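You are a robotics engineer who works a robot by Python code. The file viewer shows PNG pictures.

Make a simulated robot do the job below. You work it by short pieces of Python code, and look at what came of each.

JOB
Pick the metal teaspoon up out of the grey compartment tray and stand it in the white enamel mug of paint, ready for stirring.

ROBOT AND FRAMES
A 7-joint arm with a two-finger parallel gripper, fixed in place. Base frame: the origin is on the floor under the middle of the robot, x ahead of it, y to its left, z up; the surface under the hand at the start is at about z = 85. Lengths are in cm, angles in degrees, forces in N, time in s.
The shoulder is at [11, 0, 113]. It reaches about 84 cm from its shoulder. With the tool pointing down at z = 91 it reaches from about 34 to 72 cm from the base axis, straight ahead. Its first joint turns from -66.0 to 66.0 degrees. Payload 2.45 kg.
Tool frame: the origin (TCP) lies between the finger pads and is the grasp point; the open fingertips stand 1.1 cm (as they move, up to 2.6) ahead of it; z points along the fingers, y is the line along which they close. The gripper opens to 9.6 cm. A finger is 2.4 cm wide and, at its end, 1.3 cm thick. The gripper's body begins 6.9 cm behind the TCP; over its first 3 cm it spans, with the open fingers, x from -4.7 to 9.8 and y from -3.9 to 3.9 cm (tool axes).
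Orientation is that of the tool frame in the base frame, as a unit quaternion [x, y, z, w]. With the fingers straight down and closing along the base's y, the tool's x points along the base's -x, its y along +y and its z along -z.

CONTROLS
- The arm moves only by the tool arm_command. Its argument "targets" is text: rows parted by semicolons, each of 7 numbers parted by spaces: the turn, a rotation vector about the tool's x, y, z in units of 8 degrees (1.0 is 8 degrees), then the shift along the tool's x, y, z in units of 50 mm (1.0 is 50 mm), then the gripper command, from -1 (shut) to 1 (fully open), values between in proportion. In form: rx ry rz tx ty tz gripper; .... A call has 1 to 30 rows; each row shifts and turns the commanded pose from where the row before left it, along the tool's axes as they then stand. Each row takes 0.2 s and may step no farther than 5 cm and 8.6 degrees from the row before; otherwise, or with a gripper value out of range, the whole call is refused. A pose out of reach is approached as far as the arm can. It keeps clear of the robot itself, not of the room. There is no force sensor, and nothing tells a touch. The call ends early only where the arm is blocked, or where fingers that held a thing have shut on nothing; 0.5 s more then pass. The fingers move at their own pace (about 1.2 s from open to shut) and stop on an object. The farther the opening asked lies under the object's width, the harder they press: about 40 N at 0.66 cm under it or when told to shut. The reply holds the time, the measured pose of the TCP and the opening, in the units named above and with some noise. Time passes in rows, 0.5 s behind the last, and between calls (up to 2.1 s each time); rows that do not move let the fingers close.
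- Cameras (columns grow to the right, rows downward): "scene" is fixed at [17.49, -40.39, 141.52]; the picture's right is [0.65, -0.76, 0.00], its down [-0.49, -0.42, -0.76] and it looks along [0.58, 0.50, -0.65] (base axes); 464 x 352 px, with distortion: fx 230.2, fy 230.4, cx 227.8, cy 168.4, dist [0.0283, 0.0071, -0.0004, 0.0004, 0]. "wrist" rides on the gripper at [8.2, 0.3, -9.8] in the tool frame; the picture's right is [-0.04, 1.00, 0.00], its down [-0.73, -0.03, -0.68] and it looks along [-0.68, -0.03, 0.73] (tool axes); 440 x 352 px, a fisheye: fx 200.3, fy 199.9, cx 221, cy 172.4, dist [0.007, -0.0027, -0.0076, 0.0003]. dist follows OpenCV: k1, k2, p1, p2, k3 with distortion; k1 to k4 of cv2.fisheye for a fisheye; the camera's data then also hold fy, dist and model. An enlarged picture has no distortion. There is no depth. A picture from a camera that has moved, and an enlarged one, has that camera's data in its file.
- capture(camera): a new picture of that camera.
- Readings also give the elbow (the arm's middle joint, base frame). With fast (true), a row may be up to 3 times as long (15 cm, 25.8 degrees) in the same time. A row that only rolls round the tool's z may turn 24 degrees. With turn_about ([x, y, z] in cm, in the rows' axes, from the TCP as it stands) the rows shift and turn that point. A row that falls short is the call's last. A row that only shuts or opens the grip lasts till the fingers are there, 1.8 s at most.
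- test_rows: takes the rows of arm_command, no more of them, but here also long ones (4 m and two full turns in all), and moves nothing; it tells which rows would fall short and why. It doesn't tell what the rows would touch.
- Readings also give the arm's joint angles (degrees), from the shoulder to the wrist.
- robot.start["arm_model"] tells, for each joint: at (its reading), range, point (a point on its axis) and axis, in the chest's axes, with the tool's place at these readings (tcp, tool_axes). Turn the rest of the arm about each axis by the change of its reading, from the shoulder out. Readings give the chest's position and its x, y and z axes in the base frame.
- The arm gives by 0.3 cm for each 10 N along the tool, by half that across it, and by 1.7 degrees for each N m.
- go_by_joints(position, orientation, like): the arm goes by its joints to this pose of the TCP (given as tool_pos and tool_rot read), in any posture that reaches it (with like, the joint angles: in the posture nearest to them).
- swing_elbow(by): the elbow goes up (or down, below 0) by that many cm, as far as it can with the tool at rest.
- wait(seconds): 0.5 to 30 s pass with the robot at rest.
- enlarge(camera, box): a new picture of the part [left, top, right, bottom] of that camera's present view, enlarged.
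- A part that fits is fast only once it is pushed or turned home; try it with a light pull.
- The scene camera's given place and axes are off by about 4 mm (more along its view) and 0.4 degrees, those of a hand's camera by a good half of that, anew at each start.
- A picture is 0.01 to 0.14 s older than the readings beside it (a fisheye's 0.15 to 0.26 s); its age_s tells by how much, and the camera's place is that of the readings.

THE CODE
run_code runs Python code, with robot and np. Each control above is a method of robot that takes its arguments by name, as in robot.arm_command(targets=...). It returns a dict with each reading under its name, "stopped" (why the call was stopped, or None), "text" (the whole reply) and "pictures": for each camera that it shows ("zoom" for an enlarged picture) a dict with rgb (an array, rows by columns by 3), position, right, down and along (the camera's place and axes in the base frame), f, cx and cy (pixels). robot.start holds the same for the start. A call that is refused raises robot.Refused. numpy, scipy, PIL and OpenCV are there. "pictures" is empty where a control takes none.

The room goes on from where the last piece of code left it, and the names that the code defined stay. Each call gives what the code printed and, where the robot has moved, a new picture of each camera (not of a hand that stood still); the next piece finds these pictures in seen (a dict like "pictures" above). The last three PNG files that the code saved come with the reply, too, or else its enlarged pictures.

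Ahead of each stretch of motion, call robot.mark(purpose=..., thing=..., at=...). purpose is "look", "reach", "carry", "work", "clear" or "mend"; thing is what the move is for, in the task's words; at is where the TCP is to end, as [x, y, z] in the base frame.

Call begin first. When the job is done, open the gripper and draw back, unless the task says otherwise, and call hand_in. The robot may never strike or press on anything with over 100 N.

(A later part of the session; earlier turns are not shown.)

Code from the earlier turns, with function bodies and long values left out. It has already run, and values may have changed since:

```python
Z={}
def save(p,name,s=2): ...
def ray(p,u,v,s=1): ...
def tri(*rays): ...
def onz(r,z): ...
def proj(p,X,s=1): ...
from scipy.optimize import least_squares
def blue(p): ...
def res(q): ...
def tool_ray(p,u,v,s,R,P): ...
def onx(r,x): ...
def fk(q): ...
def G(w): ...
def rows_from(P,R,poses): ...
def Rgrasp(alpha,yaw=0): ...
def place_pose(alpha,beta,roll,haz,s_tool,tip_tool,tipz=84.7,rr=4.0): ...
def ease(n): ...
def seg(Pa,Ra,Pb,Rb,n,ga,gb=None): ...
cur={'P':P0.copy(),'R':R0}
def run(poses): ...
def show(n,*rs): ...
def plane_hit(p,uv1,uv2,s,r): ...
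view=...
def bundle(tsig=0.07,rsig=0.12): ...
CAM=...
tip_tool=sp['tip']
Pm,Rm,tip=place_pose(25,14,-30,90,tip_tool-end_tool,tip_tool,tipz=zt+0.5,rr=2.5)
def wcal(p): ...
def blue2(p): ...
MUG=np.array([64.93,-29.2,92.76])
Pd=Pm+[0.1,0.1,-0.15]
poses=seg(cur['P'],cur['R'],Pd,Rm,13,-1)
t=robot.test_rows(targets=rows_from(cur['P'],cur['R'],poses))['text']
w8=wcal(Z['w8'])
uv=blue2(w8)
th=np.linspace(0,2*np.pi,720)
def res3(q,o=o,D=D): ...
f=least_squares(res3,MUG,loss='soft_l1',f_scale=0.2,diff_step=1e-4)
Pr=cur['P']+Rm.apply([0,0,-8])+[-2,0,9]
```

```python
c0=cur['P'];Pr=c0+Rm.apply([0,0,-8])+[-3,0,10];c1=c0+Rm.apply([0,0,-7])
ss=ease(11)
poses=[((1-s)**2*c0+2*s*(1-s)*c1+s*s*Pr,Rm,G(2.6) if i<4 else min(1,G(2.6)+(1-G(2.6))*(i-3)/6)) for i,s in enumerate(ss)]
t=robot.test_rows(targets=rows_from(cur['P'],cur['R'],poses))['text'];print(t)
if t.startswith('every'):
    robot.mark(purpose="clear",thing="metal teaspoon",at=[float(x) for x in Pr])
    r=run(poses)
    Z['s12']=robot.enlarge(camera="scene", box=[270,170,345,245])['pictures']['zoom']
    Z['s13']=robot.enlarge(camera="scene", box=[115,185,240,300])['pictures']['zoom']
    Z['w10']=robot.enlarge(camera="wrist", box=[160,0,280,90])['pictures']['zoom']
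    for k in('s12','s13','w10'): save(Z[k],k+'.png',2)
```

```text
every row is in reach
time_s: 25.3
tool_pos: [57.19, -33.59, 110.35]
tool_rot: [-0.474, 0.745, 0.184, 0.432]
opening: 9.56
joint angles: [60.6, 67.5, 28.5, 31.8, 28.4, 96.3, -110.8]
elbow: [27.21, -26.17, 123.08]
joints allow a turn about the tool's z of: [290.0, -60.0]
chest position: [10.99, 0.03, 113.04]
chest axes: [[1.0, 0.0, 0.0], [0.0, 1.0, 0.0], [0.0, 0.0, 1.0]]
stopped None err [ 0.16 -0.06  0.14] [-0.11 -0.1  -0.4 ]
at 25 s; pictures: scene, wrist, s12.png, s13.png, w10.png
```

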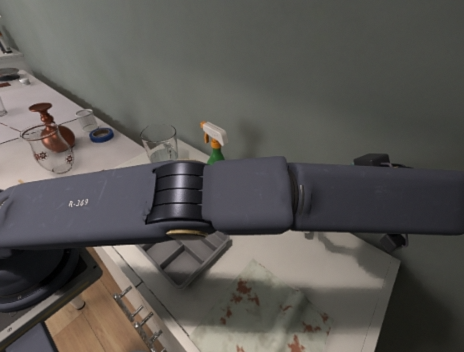

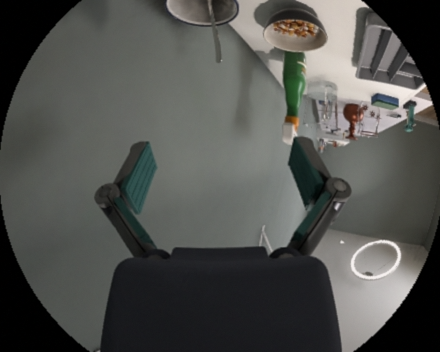

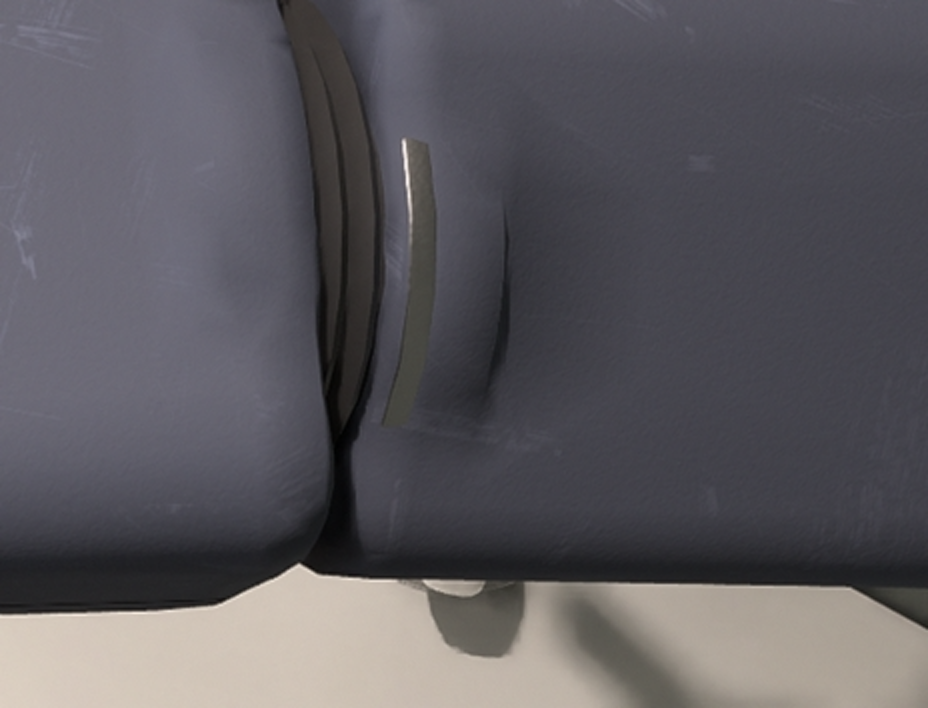

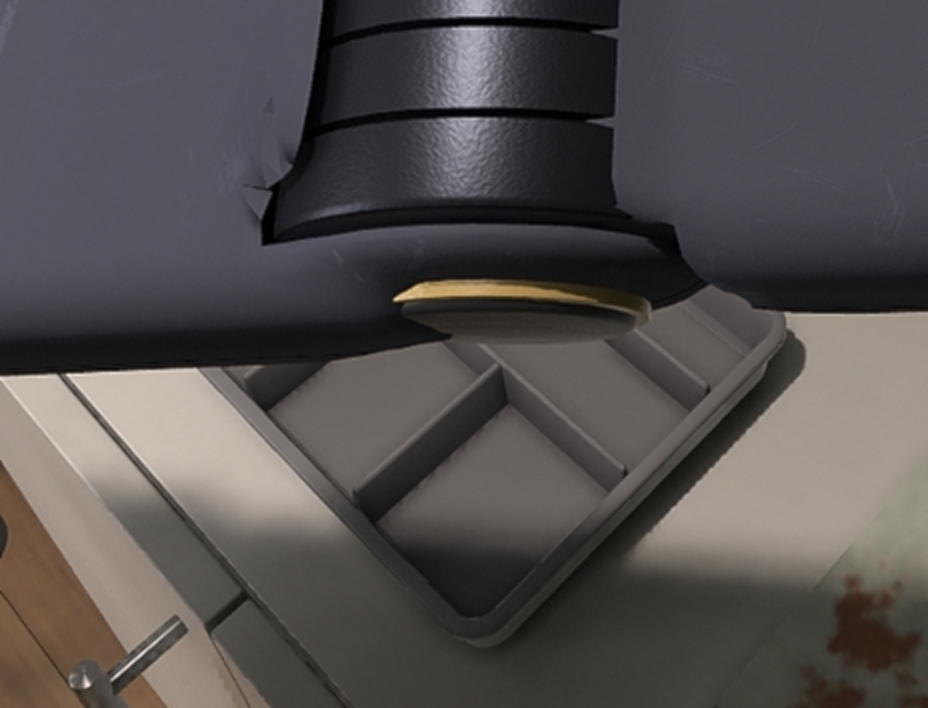

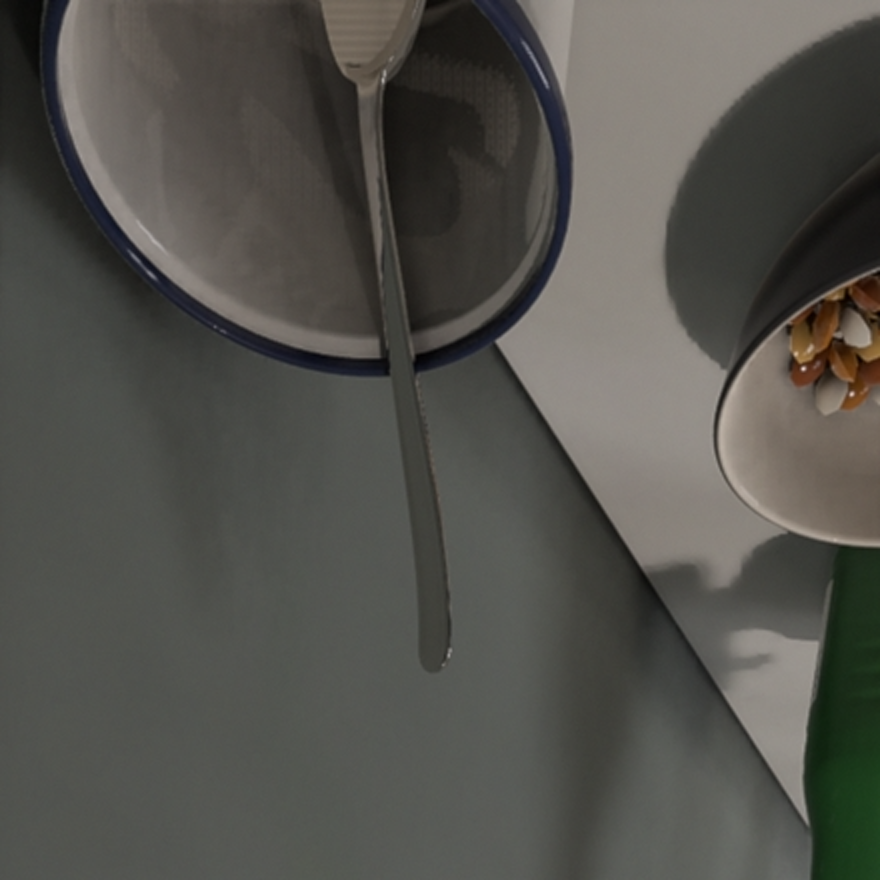

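```python
view['s11']=0
w9=wcal(Z['w9']);w10=wcal(Z['w10'])
e=tri(ray(w9,487,720,2),ray(CAM('s11'),266,124,2),ray(w10,436,672,2));print('handle end',e)
c=onz(ray(w10,402,358,2),92.85);d=(e[0]-c)/np.linalg.norm(e[0]-c);print('rim contact',c,'lean',np.degrees(np.arccos(d[2])),'tip approx',e[0]-14*d)
for z in(87,88,88.5,89,90): print(z,[round(float(np.hypot(*(onz(ray(CAM('s_mug'),*uv),z)[:2]-[64.71,-29.14]))),2) for uv in[(172,140),(225,145),(266,175)]])
```

```text
handle end (array([ 65.47, -22.81,  98.18]), [0.11, 0.05, 0.15])
rim contact [ 65.54 -24.89  92.85] lean 21.328896789558318 tip approx [ 65.64 -27.9   85.14]
87 [3.87, 3.88, 3.92]
88 [3.22, 2.92, 3.3]
88.5 [2.95, 2.44, 3.05]
89 [2.74, 1.96, 2.85]
90 [2.55, 0.99, 2.69]
at 25 s; pictures: none, as the robot has not moved
```

Request:
hand_in()

```text
Handed in.
```

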